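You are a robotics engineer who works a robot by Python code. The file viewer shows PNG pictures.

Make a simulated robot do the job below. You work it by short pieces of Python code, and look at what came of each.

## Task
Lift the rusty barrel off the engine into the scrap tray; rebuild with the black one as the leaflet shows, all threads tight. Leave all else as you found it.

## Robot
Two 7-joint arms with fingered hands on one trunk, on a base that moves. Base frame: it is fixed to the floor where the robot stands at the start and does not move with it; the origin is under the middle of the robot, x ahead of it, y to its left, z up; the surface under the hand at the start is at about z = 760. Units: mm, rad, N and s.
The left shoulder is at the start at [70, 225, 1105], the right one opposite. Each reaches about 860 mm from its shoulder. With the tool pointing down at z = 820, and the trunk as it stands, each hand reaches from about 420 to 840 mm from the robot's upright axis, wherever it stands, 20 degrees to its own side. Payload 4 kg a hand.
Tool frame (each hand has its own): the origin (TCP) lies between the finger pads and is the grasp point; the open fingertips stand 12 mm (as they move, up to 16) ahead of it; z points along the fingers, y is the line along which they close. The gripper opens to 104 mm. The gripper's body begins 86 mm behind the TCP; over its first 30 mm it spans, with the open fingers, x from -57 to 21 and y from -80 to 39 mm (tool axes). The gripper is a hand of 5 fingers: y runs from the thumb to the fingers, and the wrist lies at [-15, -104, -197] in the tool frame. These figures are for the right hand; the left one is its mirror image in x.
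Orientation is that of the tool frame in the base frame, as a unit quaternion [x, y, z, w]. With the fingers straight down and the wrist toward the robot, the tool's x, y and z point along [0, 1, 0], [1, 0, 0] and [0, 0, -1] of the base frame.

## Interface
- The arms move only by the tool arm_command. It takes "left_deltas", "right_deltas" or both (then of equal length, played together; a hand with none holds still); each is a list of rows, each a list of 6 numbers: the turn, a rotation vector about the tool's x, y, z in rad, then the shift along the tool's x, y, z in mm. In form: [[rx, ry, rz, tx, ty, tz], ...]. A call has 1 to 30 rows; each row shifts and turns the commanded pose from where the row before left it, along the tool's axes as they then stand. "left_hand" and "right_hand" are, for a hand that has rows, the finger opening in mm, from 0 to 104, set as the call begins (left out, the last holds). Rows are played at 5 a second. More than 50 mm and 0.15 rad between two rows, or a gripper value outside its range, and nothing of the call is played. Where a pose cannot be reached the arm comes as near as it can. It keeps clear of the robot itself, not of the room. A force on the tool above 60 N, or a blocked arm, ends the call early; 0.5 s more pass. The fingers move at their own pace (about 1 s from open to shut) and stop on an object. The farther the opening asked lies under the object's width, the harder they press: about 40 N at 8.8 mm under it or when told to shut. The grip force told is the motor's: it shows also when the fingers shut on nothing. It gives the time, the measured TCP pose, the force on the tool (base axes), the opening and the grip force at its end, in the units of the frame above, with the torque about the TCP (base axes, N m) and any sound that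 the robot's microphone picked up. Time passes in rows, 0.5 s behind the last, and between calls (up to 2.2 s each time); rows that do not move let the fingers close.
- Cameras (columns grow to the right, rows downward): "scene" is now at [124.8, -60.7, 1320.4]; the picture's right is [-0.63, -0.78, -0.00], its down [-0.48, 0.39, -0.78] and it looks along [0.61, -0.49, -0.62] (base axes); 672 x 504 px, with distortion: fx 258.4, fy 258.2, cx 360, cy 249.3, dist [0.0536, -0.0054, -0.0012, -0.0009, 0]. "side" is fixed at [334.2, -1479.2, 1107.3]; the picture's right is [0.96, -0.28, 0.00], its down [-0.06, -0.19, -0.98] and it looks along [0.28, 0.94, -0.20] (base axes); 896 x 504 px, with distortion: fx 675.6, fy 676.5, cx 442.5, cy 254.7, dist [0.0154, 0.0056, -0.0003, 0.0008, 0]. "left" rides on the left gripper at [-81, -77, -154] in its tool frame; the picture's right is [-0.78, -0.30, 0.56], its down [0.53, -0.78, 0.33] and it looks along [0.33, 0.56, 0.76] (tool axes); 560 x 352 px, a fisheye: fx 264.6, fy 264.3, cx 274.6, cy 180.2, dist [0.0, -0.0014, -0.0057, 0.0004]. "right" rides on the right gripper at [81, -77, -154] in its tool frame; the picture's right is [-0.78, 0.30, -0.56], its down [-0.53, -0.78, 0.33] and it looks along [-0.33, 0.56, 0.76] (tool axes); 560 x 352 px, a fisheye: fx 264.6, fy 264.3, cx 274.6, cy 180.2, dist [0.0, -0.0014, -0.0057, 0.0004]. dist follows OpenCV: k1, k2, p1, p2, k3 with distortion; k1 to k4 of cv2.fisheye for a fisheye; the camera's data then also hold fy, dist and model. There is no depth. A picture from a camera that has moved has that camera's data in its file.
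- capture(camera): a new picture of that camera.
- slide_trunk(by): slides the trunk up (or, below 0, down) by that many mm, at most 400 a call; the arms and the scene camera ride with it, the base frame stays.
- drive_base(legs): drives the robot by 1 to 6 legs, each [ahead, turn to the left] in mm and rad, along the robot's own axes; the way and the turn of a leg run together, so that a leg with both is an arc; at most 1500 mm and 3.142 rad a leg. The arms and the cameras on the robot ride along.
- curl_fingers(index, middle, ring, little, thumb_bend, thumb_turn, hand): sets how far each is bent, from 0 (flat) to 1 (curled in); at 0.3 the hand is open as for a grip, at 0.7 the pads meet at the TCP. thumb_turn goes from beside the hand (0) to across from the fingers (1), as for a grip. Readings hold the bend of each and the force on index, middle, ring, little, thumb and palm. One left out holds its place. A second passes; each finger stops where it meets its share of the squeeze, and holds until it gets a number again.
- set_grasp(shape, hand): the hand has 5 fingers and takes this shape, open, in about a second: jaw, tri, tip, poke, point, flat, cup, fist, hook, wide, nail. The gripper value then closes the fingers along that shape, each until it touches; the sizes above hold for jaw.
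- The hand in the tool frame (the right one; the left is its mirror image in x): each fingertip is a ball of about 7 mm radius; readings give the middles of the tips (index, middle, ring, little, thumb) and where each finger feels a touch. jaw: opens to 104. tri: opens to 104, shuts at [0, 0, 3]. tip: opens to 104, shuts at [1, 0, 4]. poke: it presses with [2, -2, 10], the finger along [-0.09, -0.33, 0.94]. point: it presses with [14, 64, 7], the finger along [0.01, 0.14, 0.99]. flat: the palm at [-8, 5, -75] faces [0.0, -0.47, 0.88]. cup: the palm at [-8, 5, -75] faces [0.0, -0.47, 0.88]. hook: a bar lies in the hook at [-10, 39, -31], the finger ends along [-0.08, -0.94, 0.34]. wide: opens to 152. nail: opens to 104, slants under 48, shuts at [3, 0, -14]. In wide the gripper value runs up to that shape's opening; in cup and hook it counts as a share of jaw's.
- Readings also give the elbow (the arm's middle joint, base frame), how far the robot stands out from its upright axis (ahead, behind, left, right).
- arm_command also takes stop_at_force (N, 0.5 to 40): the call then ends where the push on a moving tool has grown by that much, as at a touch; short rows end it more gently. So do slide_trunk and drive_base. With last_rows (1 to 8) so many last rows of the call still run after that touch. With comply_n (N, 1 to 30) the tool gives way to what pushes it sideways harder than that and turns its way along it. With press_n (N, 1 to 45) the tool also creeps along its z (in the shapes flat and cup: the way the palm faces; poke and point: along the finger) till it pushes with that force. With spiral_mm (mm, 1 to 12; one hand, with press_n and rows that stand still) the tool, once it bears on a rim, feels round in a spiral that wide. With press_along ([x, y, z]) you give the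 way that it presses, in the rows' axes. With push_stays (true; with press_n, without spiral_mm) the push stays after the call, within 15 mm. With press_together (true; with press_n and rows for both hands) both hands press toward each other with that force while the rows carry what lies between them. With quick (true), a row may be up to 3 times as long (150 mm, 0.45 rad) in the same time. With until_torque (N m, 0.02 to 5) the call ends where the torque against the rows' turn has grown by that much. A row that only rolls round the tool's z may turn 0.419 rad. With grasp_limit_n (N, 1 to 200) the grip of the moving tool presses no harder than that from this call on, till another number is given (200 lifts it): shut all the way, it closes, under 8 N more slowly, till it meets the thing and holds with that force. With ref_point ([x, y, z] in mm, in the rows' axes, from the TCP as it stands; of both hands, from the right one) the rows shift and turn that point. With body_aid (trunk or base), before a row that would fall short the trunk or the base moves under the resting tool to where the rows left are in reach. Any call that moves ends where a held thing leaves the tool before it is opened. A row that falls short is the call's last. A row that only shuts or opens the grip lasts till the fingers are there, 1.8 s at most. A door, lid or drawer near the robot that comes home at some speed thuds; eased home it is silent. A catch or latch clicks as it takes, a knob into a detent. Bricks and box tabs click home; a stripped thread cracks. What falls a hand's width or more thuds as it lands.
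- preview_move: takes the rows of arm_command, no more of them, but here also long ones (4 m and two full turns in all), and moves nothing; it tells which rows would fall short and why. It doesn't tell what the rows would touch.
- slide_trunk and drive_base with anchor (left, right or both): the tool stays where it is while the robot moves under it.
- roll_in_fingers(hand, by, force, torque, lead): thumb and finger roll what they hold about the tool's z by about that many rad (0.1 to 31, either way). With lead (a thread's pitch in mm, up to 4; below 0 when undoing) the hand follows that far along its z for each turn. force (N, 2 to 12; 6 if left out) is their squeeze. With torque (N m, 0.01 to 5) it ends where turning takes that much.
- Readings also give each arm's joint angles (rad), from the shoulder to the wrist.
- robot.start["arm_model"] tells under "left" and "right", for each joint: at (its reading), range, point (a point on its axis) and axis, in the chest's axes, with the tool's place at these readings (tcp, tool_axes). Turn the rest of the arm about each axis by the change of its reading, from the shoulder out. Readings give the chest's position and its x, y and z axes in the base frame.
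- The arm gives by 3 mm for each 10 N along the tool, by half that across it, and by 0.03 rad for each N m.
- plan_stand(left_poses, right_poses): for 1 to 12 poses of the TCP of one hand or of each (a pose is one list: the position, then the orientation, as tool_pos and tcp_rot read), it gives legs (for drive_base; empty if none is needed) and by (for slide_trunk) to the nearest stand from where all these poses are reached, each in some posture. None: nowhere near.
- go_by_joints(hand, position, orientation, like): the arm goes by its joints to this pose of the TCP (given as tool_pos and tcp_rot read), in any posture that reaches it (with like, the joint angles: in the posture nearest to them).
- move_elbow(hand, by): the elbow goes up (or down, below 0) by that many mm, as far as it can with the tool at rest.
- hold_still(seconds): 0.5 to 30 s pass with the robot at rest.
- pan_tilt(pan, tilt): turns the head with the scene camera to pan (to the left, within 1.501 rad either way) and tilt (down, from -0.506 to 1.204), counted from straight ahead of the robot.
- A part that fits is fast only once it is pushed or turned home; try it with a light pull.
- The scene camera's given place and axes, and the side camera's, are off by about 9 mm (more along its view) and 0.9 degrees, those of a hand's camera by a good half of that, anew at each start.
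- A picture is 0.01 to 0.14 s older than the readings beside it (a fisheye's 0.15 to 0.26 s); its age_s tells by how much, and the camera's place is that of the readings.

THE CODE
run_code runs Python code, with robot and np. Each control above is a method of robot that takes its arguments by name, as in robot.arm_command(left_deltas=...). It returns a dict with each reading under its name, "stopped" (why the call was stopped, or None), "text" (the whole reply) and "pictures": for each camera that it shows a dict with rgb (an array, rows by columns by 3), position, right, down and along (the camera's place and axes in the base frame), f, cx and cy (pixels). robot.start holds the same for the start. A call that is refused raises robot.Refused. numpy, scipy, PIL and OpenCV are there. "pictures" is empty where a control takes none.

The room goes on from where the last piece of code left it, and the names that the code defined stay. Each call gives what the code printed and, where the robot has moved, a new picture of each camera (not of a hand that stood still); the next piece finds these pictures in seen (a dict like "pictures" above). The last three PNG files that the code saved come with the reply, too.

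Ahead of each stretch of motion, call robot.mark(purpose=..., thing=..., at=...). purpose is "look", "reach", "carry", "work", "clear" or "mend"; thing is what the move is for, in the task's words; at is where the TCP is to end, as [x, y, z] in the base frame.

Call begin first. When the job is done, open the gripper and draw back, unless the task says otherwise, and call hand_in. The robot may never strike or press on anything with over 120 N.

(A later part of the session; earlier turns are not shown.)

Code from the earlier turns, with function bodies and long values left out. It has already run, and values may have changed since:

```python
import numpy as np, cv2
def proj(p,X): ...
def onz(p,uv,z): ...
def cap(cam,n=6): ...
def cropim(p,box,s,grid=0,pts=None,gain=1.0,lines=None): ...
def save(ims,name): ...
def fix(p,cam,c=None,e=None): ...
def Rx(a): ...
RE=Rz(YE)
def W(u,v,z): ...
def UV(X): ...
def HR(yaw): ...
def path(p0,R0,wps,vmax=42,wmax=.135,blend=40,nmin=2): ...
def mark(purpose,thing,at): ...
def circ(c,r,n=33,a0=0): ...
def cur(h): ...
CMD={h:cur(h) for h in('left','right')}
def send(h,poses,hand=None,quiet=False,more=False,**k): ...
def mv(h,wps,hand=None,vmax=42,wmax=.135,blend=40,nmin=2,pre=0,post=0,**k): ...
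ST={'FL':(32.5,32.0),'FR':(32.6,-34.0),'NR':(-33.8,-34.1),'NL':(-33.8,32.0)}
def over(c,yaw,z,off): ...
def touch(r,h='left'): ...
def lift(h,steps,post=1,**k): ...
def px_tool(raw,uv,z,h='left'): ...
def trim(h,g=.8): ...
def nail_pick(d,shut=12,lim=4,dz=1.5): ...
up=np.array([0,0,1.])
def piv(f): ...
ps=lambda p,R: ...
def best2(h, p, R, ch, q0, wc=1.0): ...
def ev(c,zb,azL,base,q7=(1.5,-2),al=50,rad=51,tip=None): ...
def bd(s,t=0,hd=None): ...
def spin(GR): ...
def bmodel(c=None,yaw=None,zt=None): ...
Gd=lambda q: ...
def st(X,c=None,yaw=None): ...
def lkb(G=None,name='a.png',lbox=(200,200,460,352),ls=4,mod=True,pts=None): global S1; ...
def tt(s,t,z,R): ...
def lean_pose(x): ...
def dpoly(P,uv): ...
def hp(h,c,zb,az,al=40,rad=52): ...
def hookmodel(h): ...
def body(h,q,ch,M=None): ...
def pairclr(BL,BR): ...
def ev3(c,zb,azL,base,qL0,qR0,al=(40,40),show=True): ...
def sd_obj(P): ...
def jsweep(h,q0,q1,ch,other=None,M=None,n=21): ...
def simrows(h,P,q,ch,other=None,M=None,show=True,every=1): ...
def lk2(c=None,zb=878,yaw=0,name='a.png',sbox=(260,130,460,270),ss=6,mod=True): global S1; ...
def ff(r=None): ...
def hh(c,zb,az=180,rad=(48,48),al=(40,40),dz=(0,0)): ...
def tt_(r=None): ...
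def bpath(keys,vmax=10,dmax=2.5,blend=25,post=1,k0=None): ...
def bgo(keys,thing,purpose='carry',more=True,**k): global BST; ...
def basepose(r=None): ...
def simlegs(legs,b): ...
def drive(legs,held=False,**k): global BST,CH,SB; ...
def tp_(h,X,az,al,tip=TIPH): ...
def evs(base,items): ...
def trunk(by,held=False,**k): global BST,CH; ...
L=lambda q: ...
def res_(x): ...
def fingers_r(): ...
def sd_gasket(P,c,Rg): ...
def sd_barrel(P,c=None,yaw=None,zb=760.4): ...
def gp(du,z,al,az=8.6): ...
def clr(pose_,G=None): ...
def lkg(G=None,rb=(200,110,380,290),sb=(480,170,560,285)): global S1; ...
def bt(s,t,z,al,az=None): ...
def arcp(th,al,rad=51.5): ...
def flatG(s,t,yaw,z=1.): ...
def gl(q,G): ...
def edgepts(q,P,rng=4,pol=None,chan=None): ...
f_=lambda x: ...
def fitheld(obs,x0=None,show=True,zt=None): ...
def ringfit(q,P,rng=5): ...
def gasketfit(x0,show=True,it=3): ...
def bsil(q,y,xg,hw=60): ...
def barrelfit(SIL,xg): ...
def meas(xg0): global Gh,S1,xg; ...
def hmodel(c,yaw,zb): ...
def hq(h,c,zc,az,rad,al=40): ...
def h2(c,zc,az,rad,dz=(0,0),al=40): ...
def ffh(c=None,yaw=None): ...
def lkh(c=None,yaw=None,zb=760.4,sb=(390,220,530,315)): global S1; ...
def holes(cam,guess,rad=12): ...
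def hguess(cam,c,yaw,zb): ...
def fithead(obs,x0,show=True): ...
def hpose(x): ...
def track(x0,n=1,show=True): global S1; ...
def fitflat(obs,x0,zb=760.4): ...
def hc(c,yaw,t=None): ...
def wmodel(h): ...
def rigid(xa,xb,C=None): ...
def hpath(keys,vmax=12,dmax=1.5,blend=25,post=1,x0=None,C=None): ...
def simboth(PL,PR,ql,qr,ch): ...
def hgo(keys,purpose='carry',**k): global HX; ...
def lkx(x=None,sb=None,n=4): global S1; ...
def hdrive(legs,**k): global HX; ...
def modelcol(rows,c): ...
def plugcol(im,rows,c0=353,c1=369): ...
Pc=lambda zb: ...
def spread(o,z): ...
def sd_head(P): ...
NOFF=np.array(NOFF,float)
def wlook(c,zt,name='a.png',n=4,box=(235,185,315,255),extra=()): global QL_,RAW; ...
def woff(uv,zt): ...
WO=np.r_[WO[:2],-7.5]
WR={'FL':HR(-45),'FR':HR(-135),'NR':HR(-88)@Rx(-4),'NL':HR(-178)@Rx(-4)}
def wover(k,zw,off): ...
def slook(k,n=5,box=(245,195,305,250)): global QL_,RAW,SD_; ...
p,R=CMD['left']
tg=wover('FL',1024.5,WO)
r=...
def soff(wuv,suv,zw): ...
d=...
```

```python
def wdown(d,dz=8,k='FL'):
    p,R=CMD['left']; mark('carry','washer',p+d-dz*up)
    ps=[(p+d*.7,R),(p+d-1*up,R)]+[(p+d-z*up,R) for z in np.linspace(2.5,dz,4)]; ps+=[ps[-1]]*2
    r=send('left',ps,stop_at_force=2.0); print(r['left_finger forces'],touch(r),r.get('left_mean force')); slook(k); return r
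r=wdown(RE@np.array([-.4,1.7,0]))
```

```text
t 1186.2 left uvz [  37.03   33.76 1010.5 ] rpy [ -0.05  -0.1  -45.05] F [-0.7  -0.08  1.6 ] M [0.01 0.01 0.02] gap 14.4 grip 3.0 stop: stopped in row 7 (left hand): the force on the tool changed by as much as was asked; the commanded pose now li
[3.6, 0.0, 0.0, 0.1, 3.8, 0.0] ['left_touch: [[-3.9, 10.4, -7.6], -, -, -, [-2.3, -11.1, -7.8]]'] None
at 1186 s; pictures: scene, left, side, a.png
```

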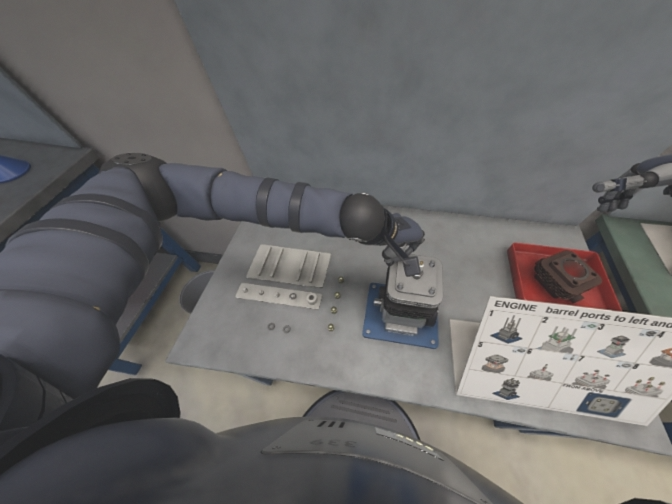

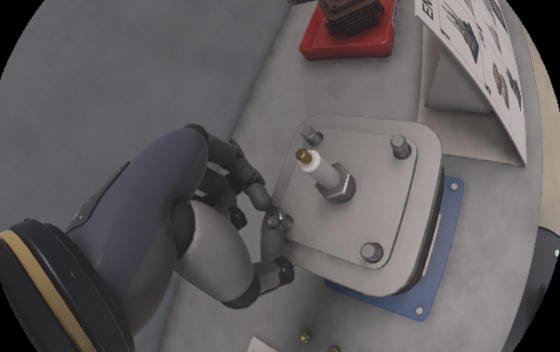

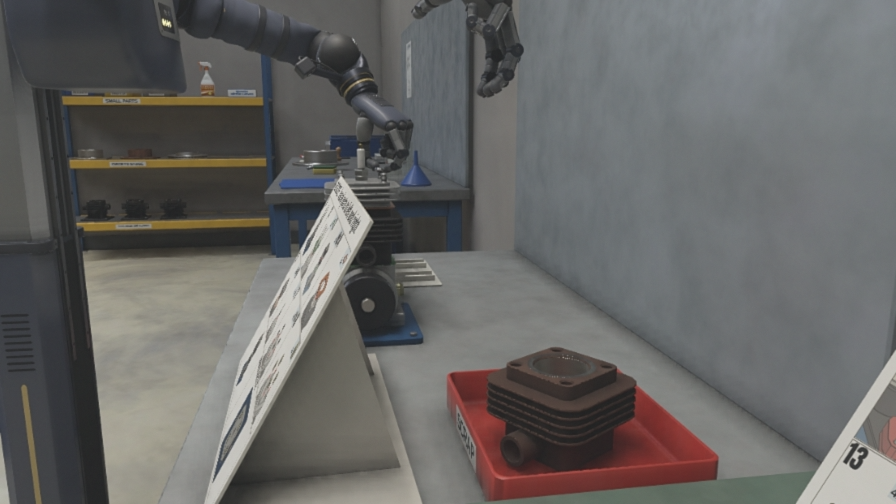

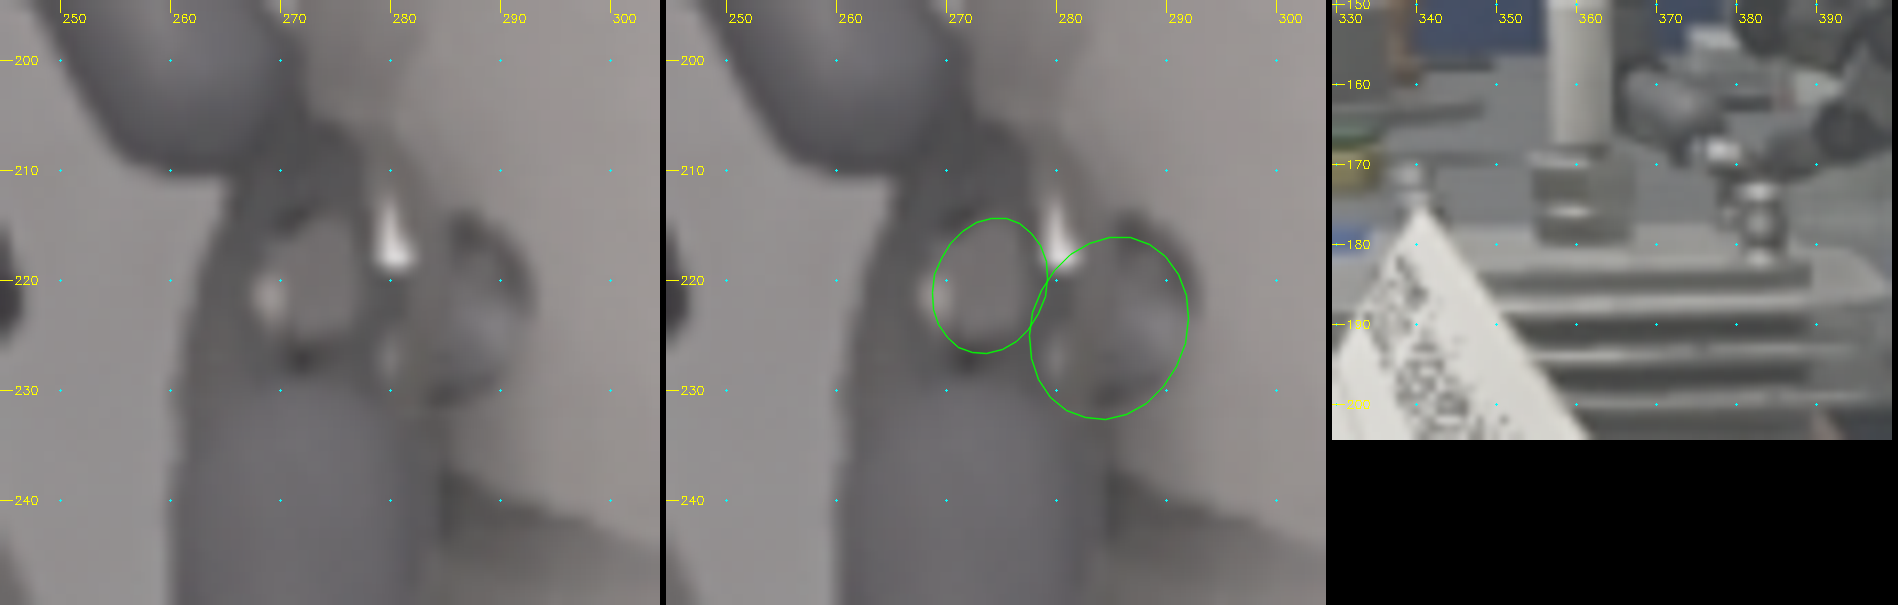

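```python
p,R=CMD['left']; print(UV(p)); mark('mend','washer',p+R@np.array([-3.3,0,0]))
r=send('left',[(p+R@np.array([x,0,0]),R) for x in (-1,-2,-2.8,-3.3,-3.3,-3.3)]); print(r['left_finger forces'],touch(r),r.get('left_mean force')); slook('FL')
```

```text
[  36.79   33.91 1010.7 ]
t 1187.5 left uvz [  34.64   31.69 1011.3 ] rpy [ -0.05  -0.1  -45.05] F [0.8  0.99 0.5 ] M [-0.03  0.01  0.02] gap 14.0 grip 3.1 stop: None
[2.7, 0.0, 0.1, 0.0, 3.0, 0.0] ['left_touch: [[-2.2, 10.1, -6.9], -, -, -, [-2.6, -10.8, -6.7]]'] [0.75, 0.82, -0.2]
at 1188 s; pictures: scene, side, a.png
```

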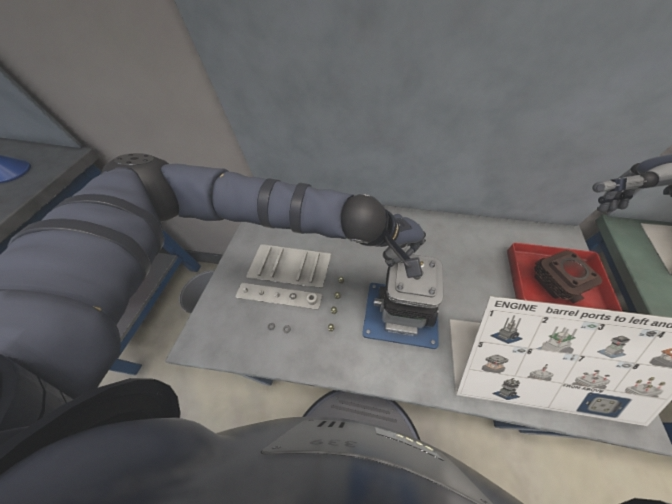

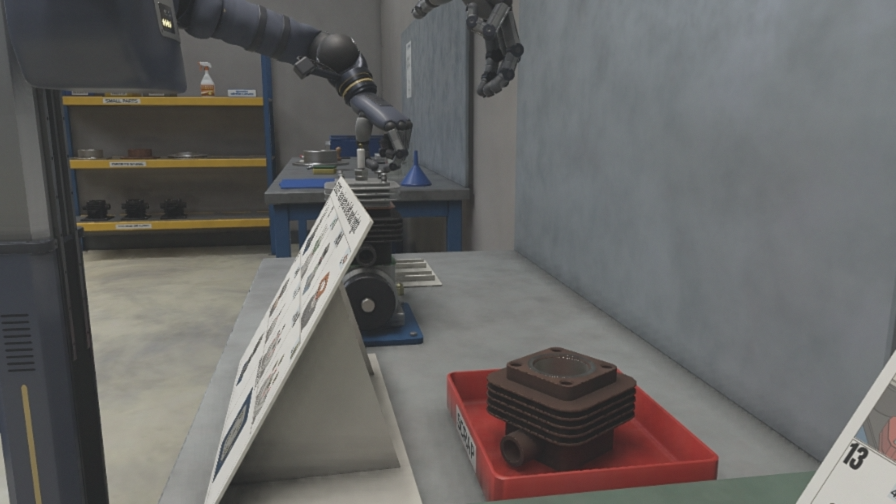

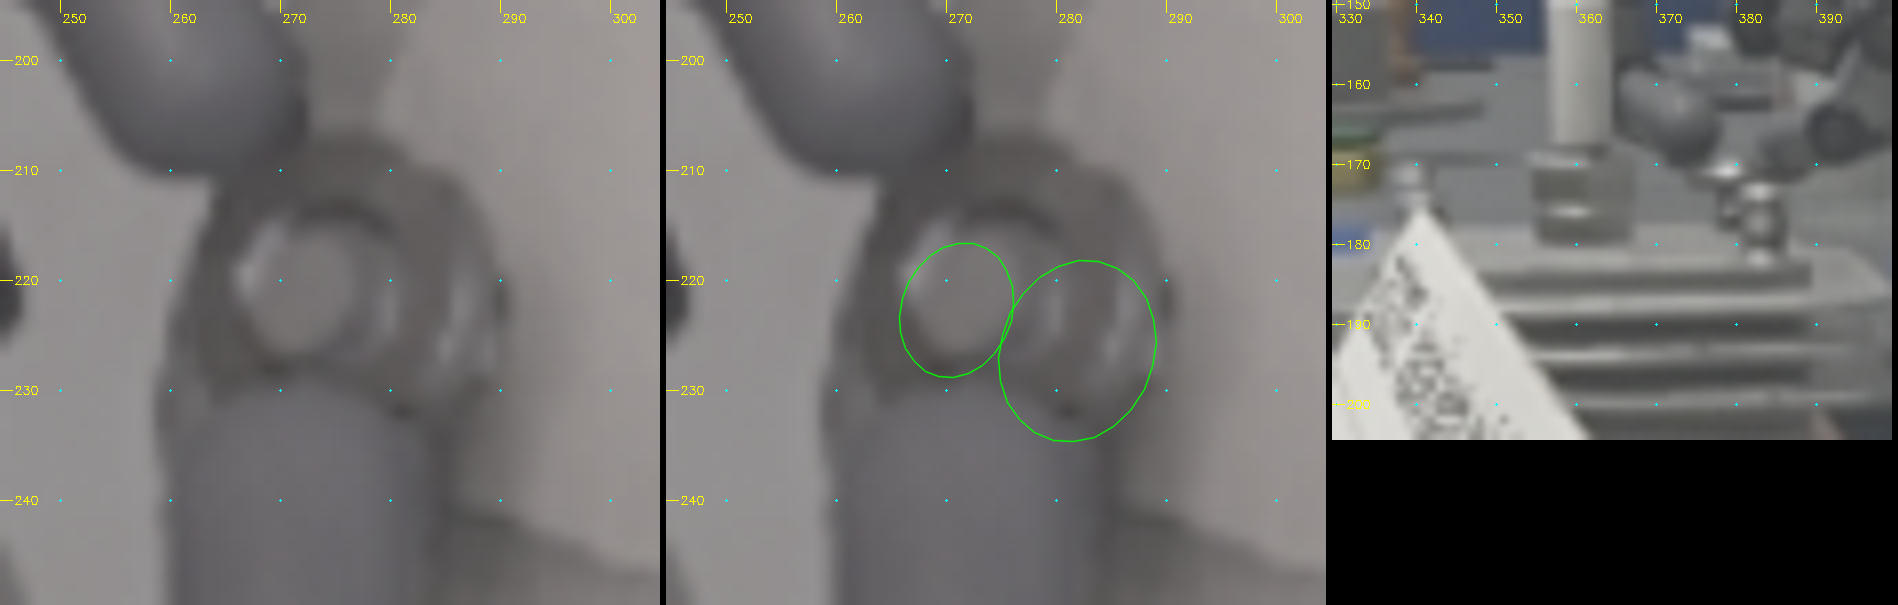

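```python
p,R=CMD['left']; d=R@np.array([.6,0,0]); mark('carry','washer',p+d-11*up)
r=send('left',[(p+d-z*up,R) for z in (1,3,5,7,9,10.5,11.5,11.5,11.5)],stop_at_force=2.5); print(r['left_finger forces'],touch(r),r.get('left_mean force')); slook('FL')
```

```text
t 1189.5 left uvz [  34.91   33.83 1001.1 ] rpy [ -0.05  -0.1  -45.05] F [0.11 0.82 0.4 ] M [0. 0. 0.] gap 14.0 grip 3.0 stop: stopped in row 8 (left hand): the force on the tool changed by as much as was asked; the commanded pose now li
[3.4, 0.0, 0.0, 0.0, 3.2, 0.1] ['left_touch: [[-4.4, 9.6, -6.8], -, -, -, [-3.8, -11.2, -6.4]]'] None
at 1190 s; pictures: scene, left, side, a.png
```

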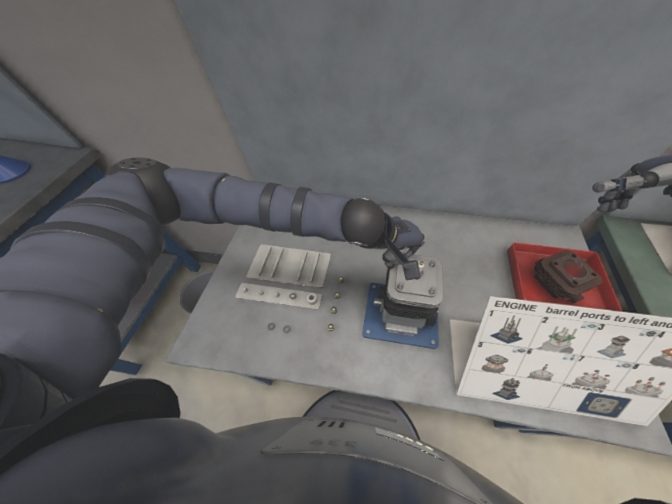

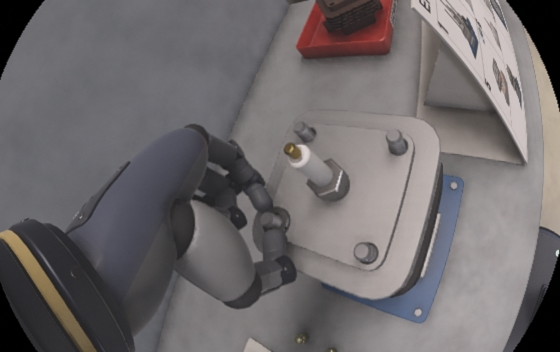

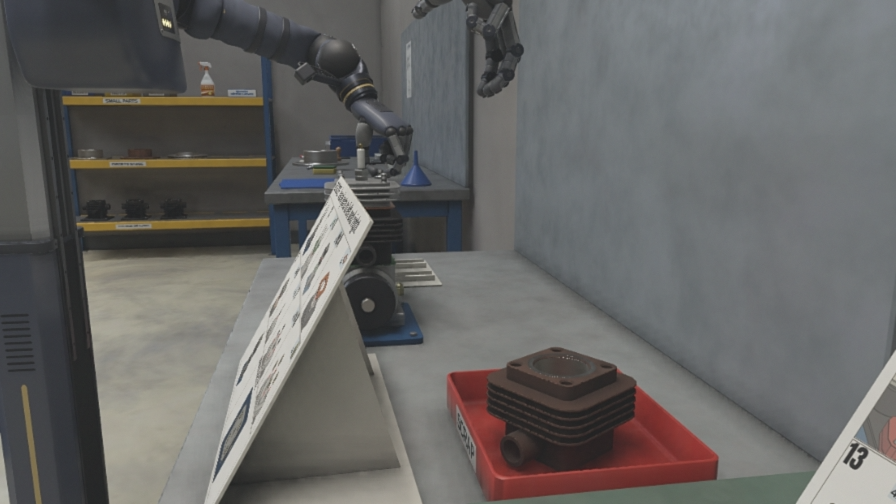

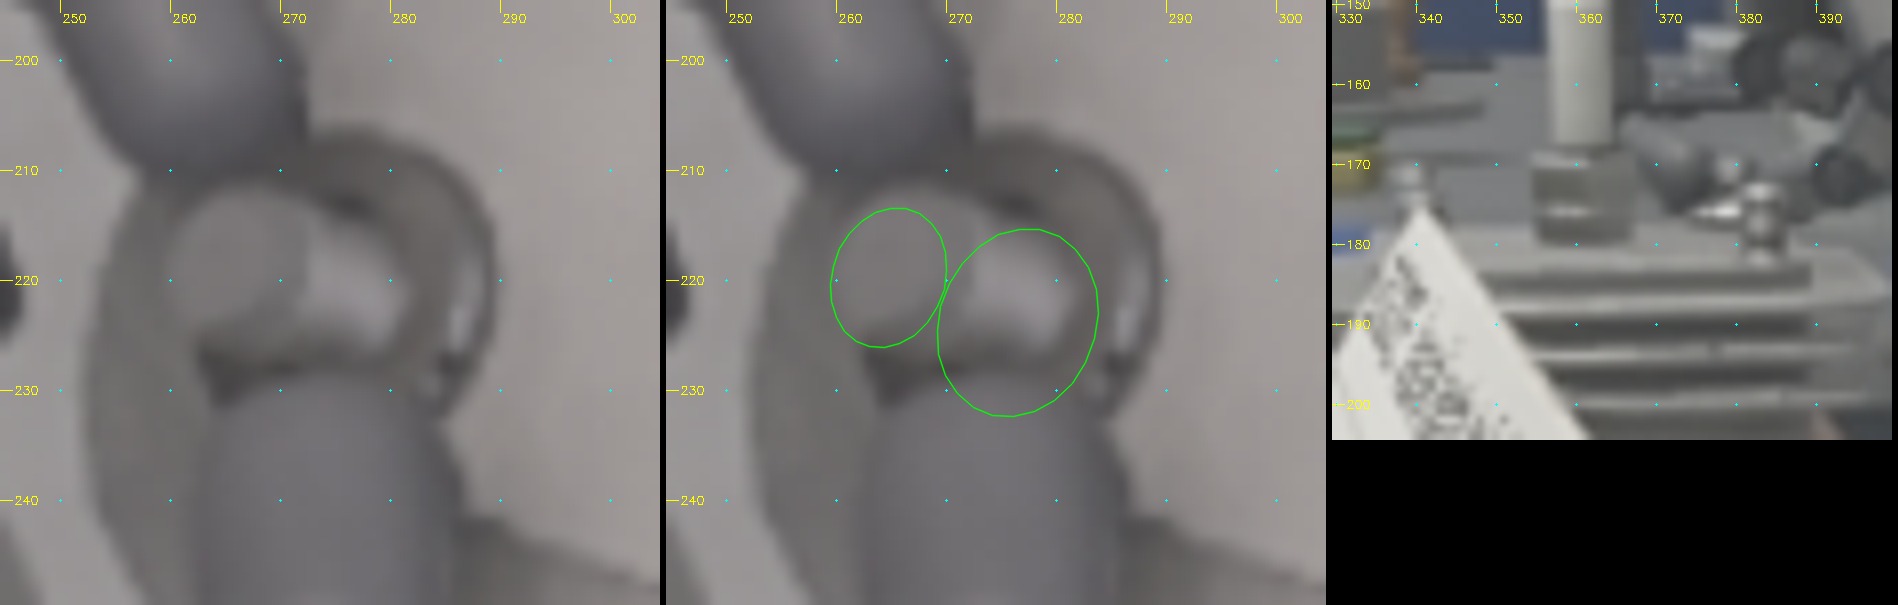

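```python
def wrelease():
    p,R=CMD['left']; mark('clear','washer',p+30*up)
    r=send('left',[(p,R),(p,R),(p+3*up,R),(p+10*up,R),(p+22*up,R),(p+32*up,R)],25); print(r['left_finger forces']); return r
r=wrelease(); q=cap('left',2); save([cropim(q,(235,185,335,275),7,10,None,1.4)],'b.png')
def wfetch(c,zt=763.1,via=None):
    p,R=CMD['left']; tg=over(W(*c,0),-45,zt-2.6,NOFF); mark('reach','washer',tg[0])
    via=via or [(W(0,140,1060),HR(-45))]
    r=mv('left',[(np.r_[p[:2],1060],R)]+via+[(np.r_[tg[0][:2],880],tg[1]),tg],hand=24,blend=45,vmax=42,post=3)
    wlook(W(*c,0),zt); return r
r=wfetch((-93,317))
```

```text
t 1191.7 left uvz [  34.09   32.13 1032.8 ] rpy [  0.16  -0.2  -45.06] F [ 0.24 -1.28  0.3 ] M [ 0.01 -0.02  0.01] gap 24.7 grip 0.0 stop: None
[0.1, 0.1, 0.0, 0.0, 0.0, 0.1]
t 1195.4 left uvz [-90.98 320.25 760.3 ] rpy [ -0.05  -0.1  -45.05] F [ 0.72 -0.12  1.  ] M [0.01 0.01 0.  ] gap 24.2 grip 0.1 stop: None
at 1195 s; pictures: scene, left, side, b.png, a.png
```

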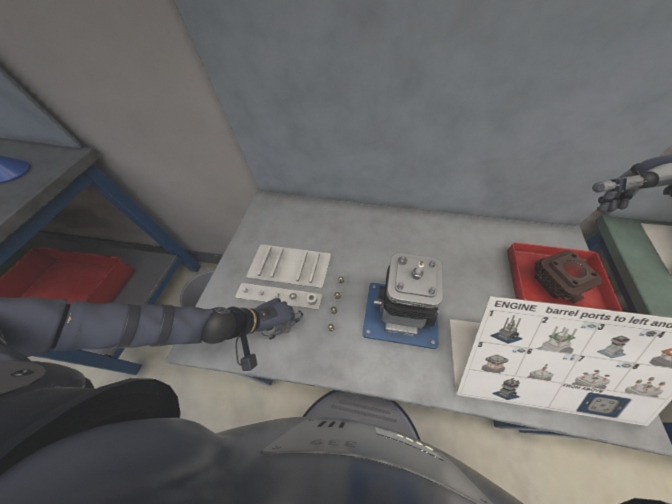

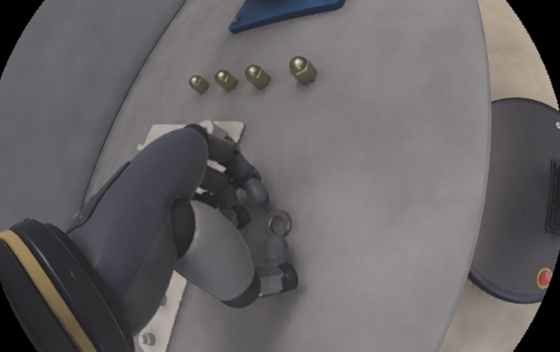

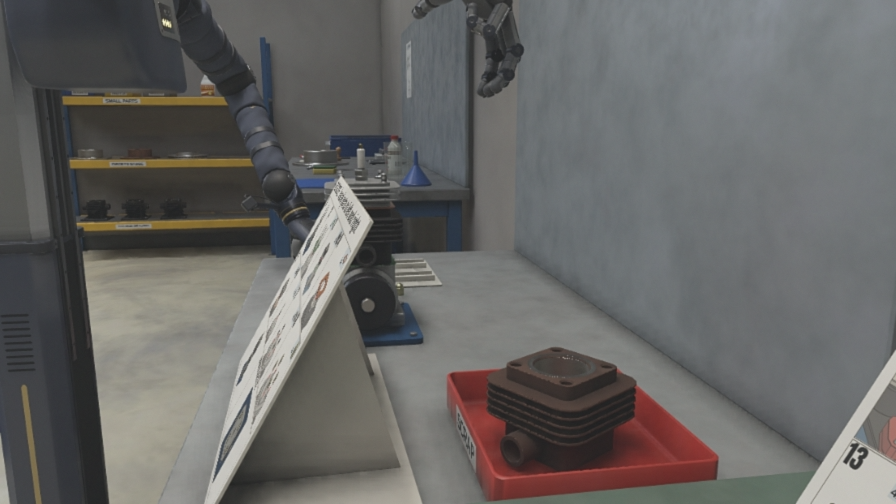

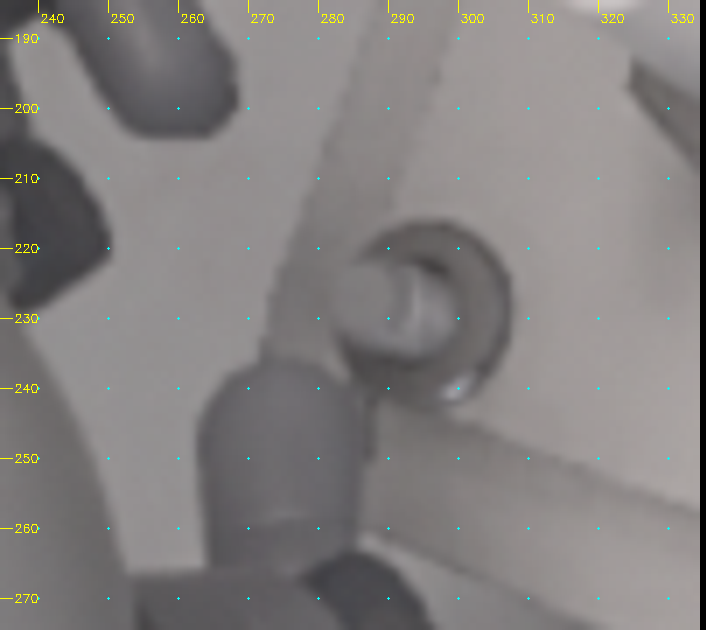

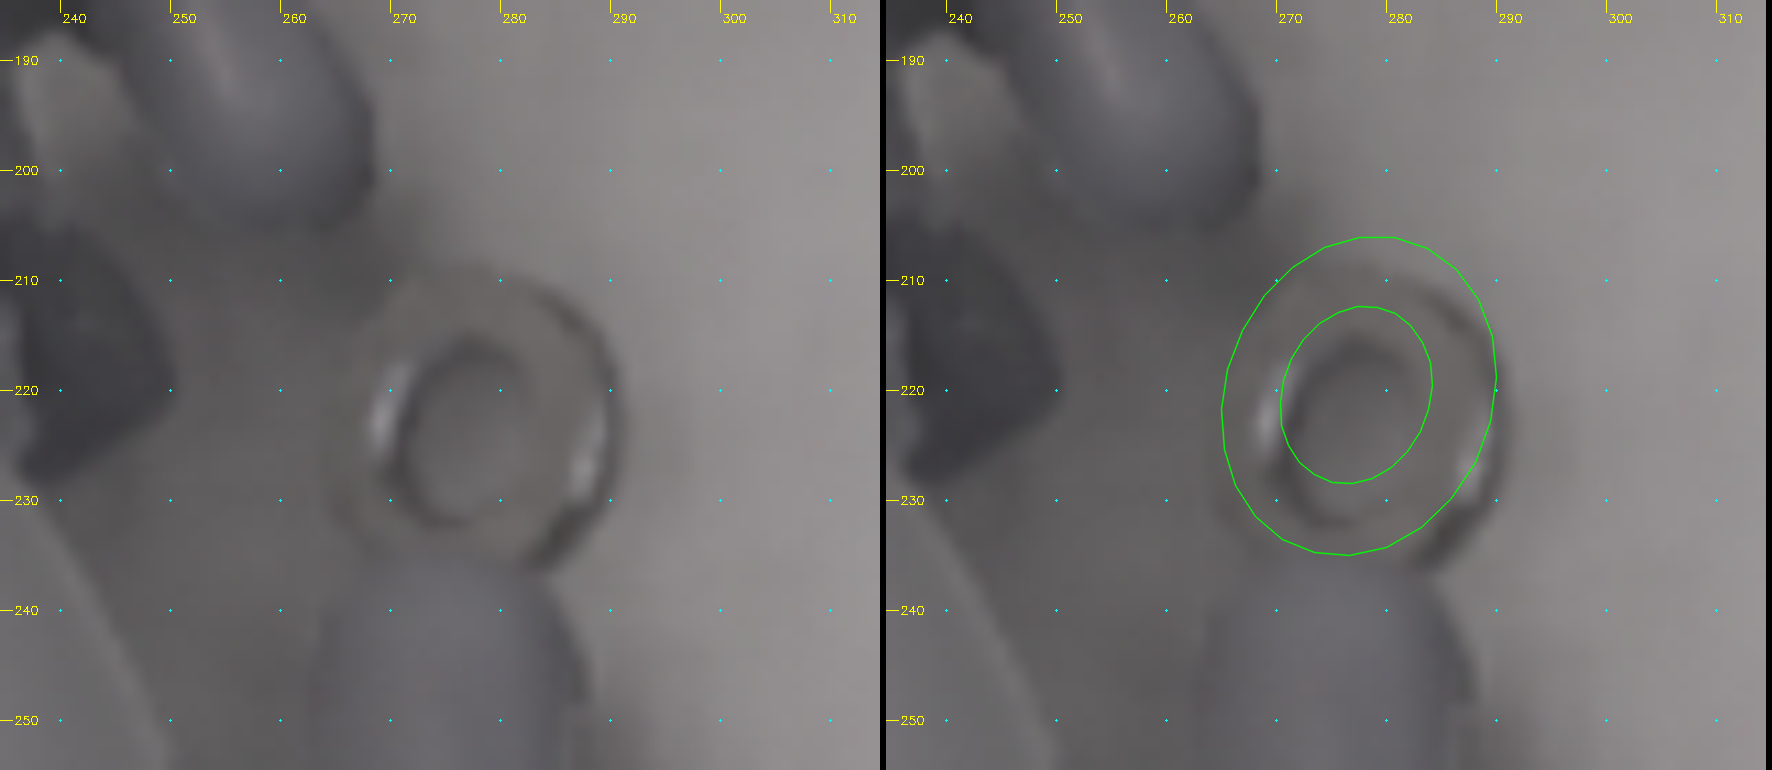

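```python
def wpick(uv,zt=763.1):
    X=woff(uv,zt); d=X[:2]-NOFF[:2]; trim('left',1.); p,R=CMD['left']; mark('reach','washer',p+R@np.r_[d,7.5])
    dz=p[2]-(zt-6.6)
    send('left',[(p+R@np.r_[d*.7,dz*.4],R),(p+R@np.r_[d,dz],R)],quiet=True)
    r=nail_pick(np.zeros(2),dz=2.)
    mark('carry','washer',CMD['left'][0]+33*up)
    r=lift('left',[3,6,8,8,8],post=1); print(r['left_finger forces'],touch(r))
    p,R=cur('left'); wlook(p+R@np.array([-2.6,-1.2,0]),p[2]+8.8); return r
r=wpick((276.4,223.2))
```

```text
tool [-2.5 -0.9 -2.5] world [-93.2 319.  763.1]
t 1197.4 left uvz [-92.3  321.21 751.6 ] rpy [  0.    -0.26 -45.06] F [0.3  0.03 3.  ] M [-0.03 -0.03  0.  ] gap 25.4 grip 0.0 stop: None
[2.0, 0.1, 0.0, 0.0, 0.0, 0.0] ['left_touch: [[-5.7, 15.1, -6.4], -, -, -, -]']
t 1198.9 left uvz [-92.61 321.27 752.1 ] rpy [ -0.05  -0.1  -45.05] F [-0.43  0.25  2.8 ] M [-0.01  0.01 -0.02] gap 16.8 grip 4.1 stop: None
[3.9, 0.1, 0.0, 0.0, 4.7, 0.0] ['left_touch: [[-3.2, 9.5, -10.3], -, -, -, [-2.6, -10.6, -10.1]]']
t 1200.3 left uvz [-90.51 321.41 784.6 ] rpy [  0.1   -0.05 -45.06] F [-0.57 -0.26 -1.  ] M [ 0.02 -0.03  0.01] gap 16.4 grip 3.4 stop: None
[3.0, 0.1, 0.0, 0.0, 3.0, 0.0] ['left_touch: [[-2.5, 10.2, -9.2], -, -, -, [-2.8, -10.9, -9.6]]']
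at 1200 s; pictures: scene, left, side, a.png
```

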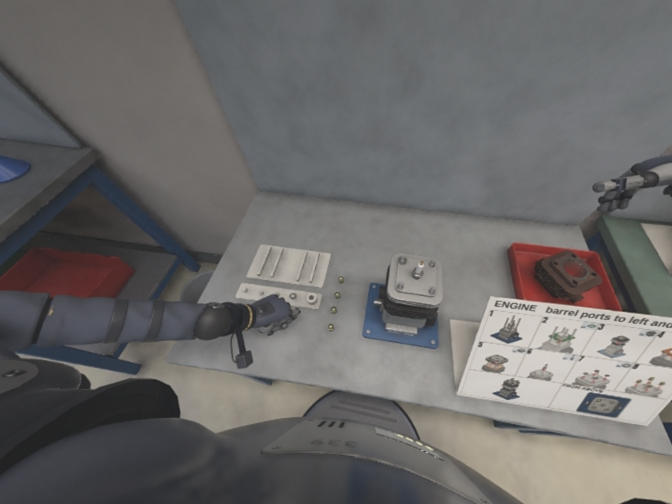

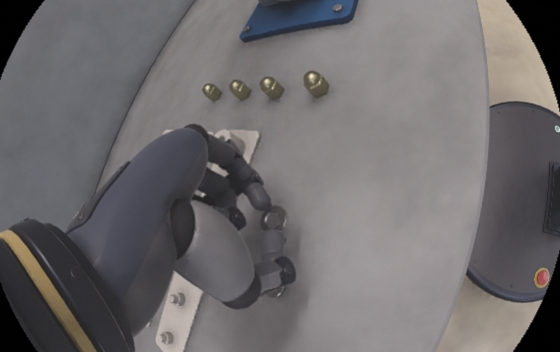

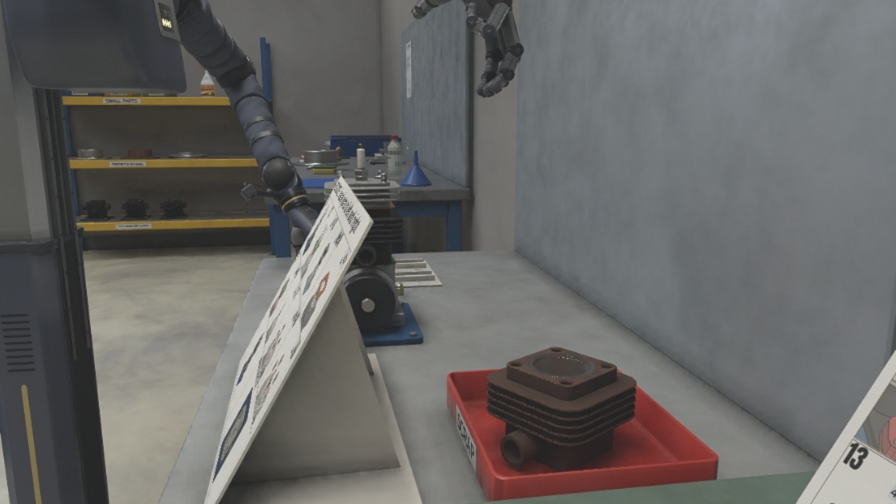

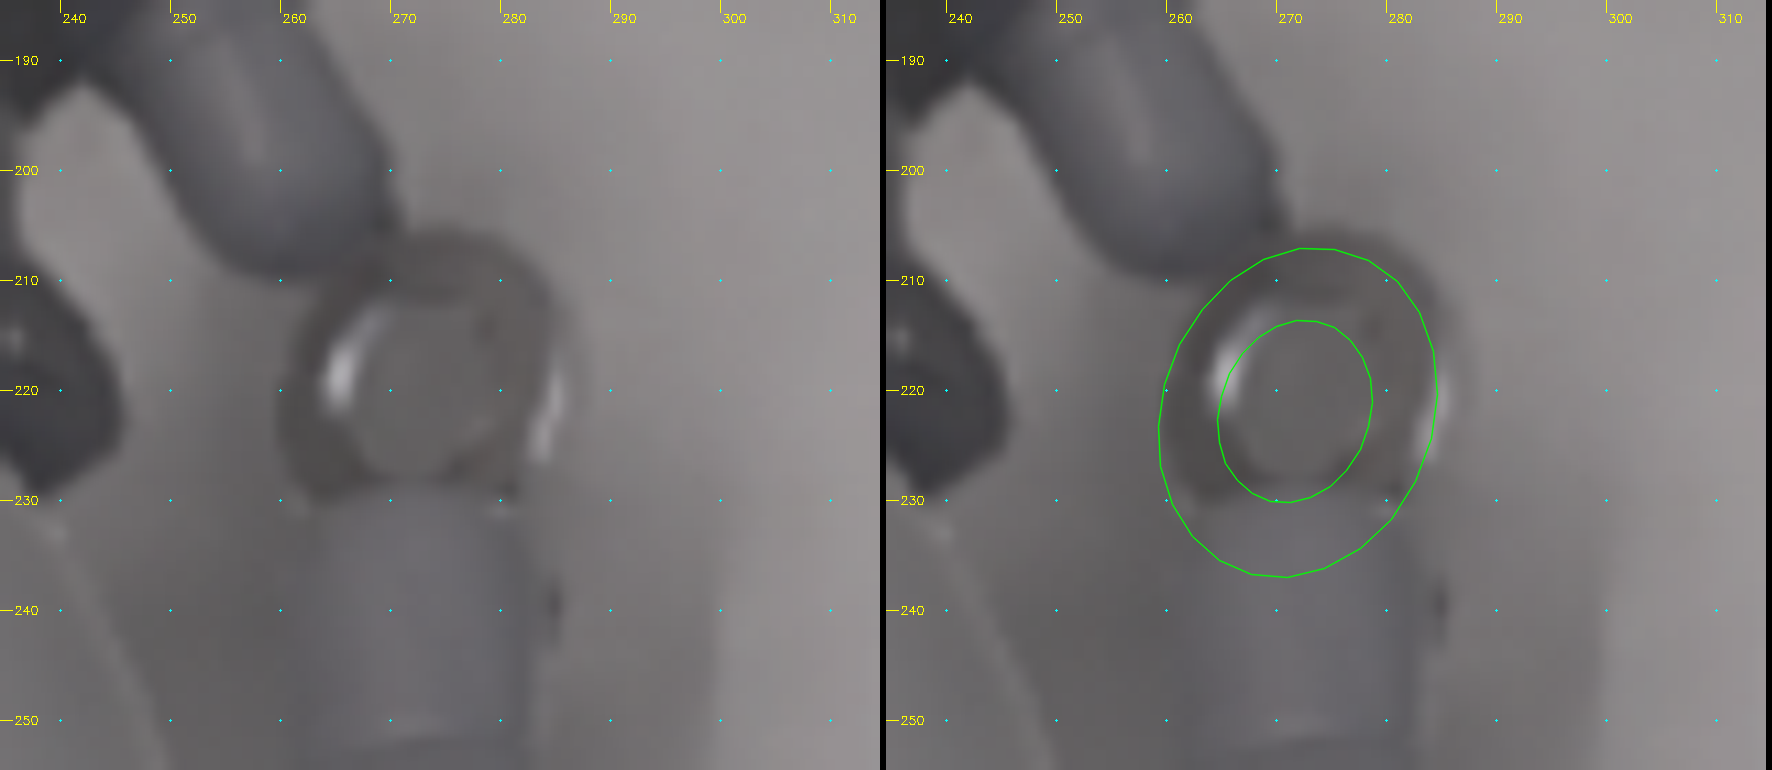

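```python
def wcarry(k,wuv,zmid,via):
    global WO
    WO=np.r_[px_tool(RAW,wuv,zmid-1.3)[:2],zmid]; print(np.round(WO,1))
    p,R=CMD['left']; tg=wover(k,1025,WO); mark('carry','washer',tg[0])
    ps=path(p,R,[(np.r_[p[:2],900],R)]+via+[(tg[0]+40*up,tg[1]),(tg[0]+6*up,tg[1])],vmax=40,wmax=.135,blend=45)+[(tg[0]+z*up,tg[1]) for z in (3,1,0,0,0)]
    print(len(ps)); r=send('left',ps,more=True); print(touch(r)); slook(k); return r
r=wcarry('FR',(272.3,219.7),-8.8,[(W(20,150,1068),HR(-60)),(W(60,20,1075),HR(-110))])
```

```text
[-4.4 -0.9 -8.8]
27
t 1205.7 left uvz [  35.79  -38.91 1013.4 ] rpy [  -0.36   -0.01 -135.04] F [ 0.03 -0.3   0.1 ] M [ 0.01 -0.02  0.02] gap 15.6 grip 3.3 stop: None
    ff [3.4, 0.0, 0.0, 0.0, 3.5, 0.1] tips [-3.3, 13.9, -13.8] [-2.4, -16.4, -15.2] q [1.333, 0.112, -1.573, 1.237, 1.981, -1.257, -1.311] elbow [ -19.57  301.27 1246.  ] chest z 1325.4 ['of: [1.396, -3.84]']
['left_touch: [[-2.8, 9.0, -8.2], -, -, -, [-3.6, -10.9, -7.9]]']
at 1206 s; pictures: scene, left, side, a.png
```

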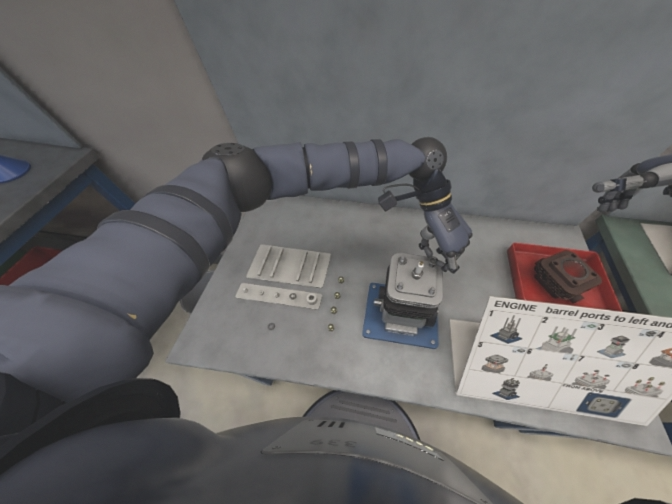

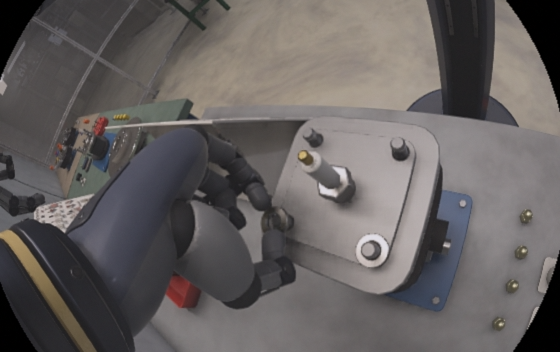

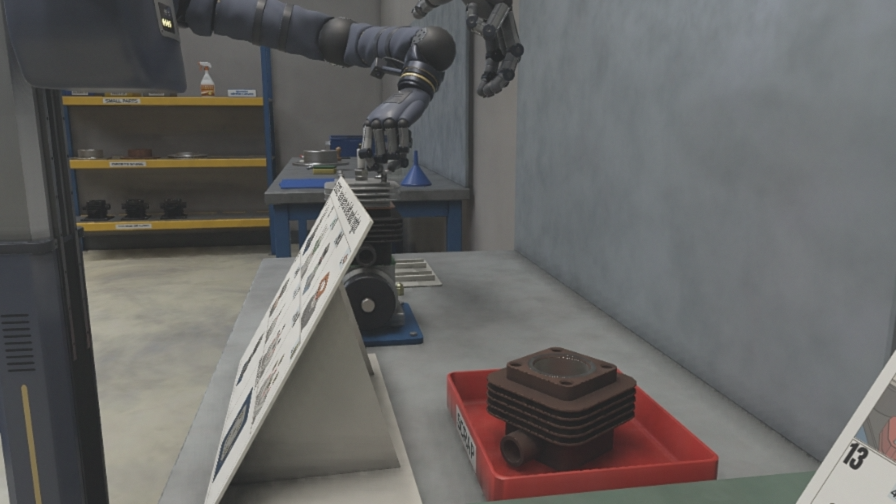

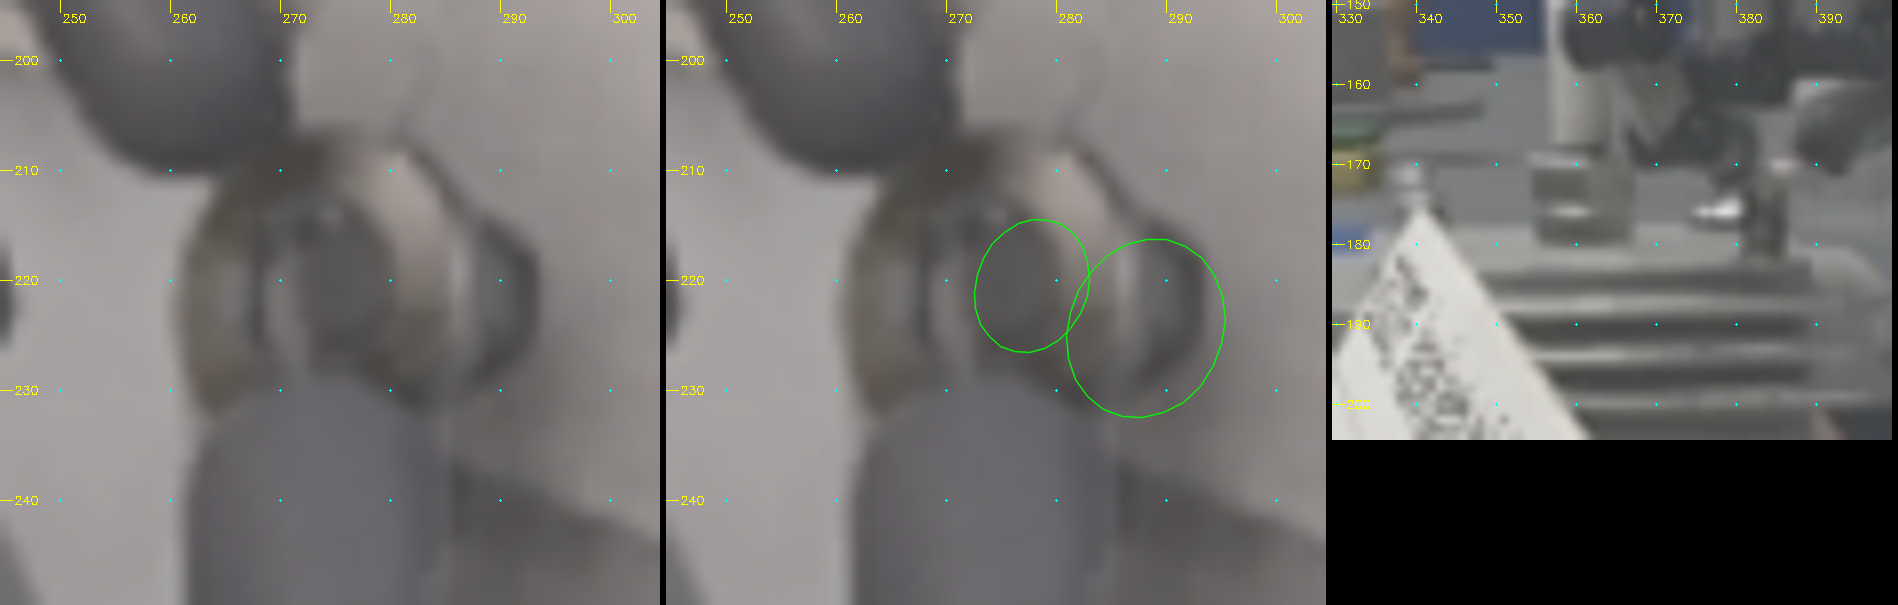

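```python
for zw in (1023,1024.5): d=soff((273.3,220.5),(276.1,219.8),zw)
d=soff((273.3,220.5),(276.1,219.8),1023.7); R=CMD['left'][1]; print('tool',np.round(R.T@d,2),'cmd',np.round(UV(CMD['left'][0]),1))
```

```text
washer [  33.6  -34.9 1023. ] stud [  32.5  -35.4 1019.5] shift [-1.11 -0.54  0.  ] tcp [  35.7  -38.6 1014. ]
washer [  33.7  -33.8 1024.5] stud [  32.5  -35.4 1019.5] shift [-1.13 -1.63  0.  ] tcp [  35.7  -38.6 1014. ]
washer [  33.6  -34.4 1023.7] stud [  32.5  -35.4 1019.5] shift [-1.12 -1.05  0.  ] tcp [  35.7  -38.6 1014. ]
tool [-0.05  1.53  0.  ] cmd [  35.   -37.7 1016.2]
at 1206 s; pictures: none, as the robot has not moved
```

```python
def wdown(d,k,dz=7):
    p,R=CMD['left']; mark('carry','washer',p+d-dz*up)
    ps=[(p+d*.7,R),(p+d-.5*up,R)]+[(p+d-z*up,R) for z in np.linspace(1.7,dz,5)]; ps+=[ps[-1]]*2
    r=send('left',ps,stop_at_force=1.8); print(r['left_finger forces'],touch(r),r.get('left_mean force')); slook(k); return r
r=wdown(R@np.array([.2,1.4,0]),'FR')
```

```text
t 1207.7 left uvz [  33.31  -38.28 1007.7 ] rpy [  -0.36   -0.01 -135.04] F [-0.32  0.17  0.4 ] M [0.01 0.05 0.01] gap 15.6 grip 4.2 stop: None
[3.5, 0.0, 0.0, 0.0, 3.6, 0.0] ['left_touch: [[-2.8, 9.0, -8.4], -, -, -, [-3.3, -10.7, -8.5]]'] [-0.37, -0.18, -0.34]
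at 1208 s; pictures: scene, left, side, a.png
```

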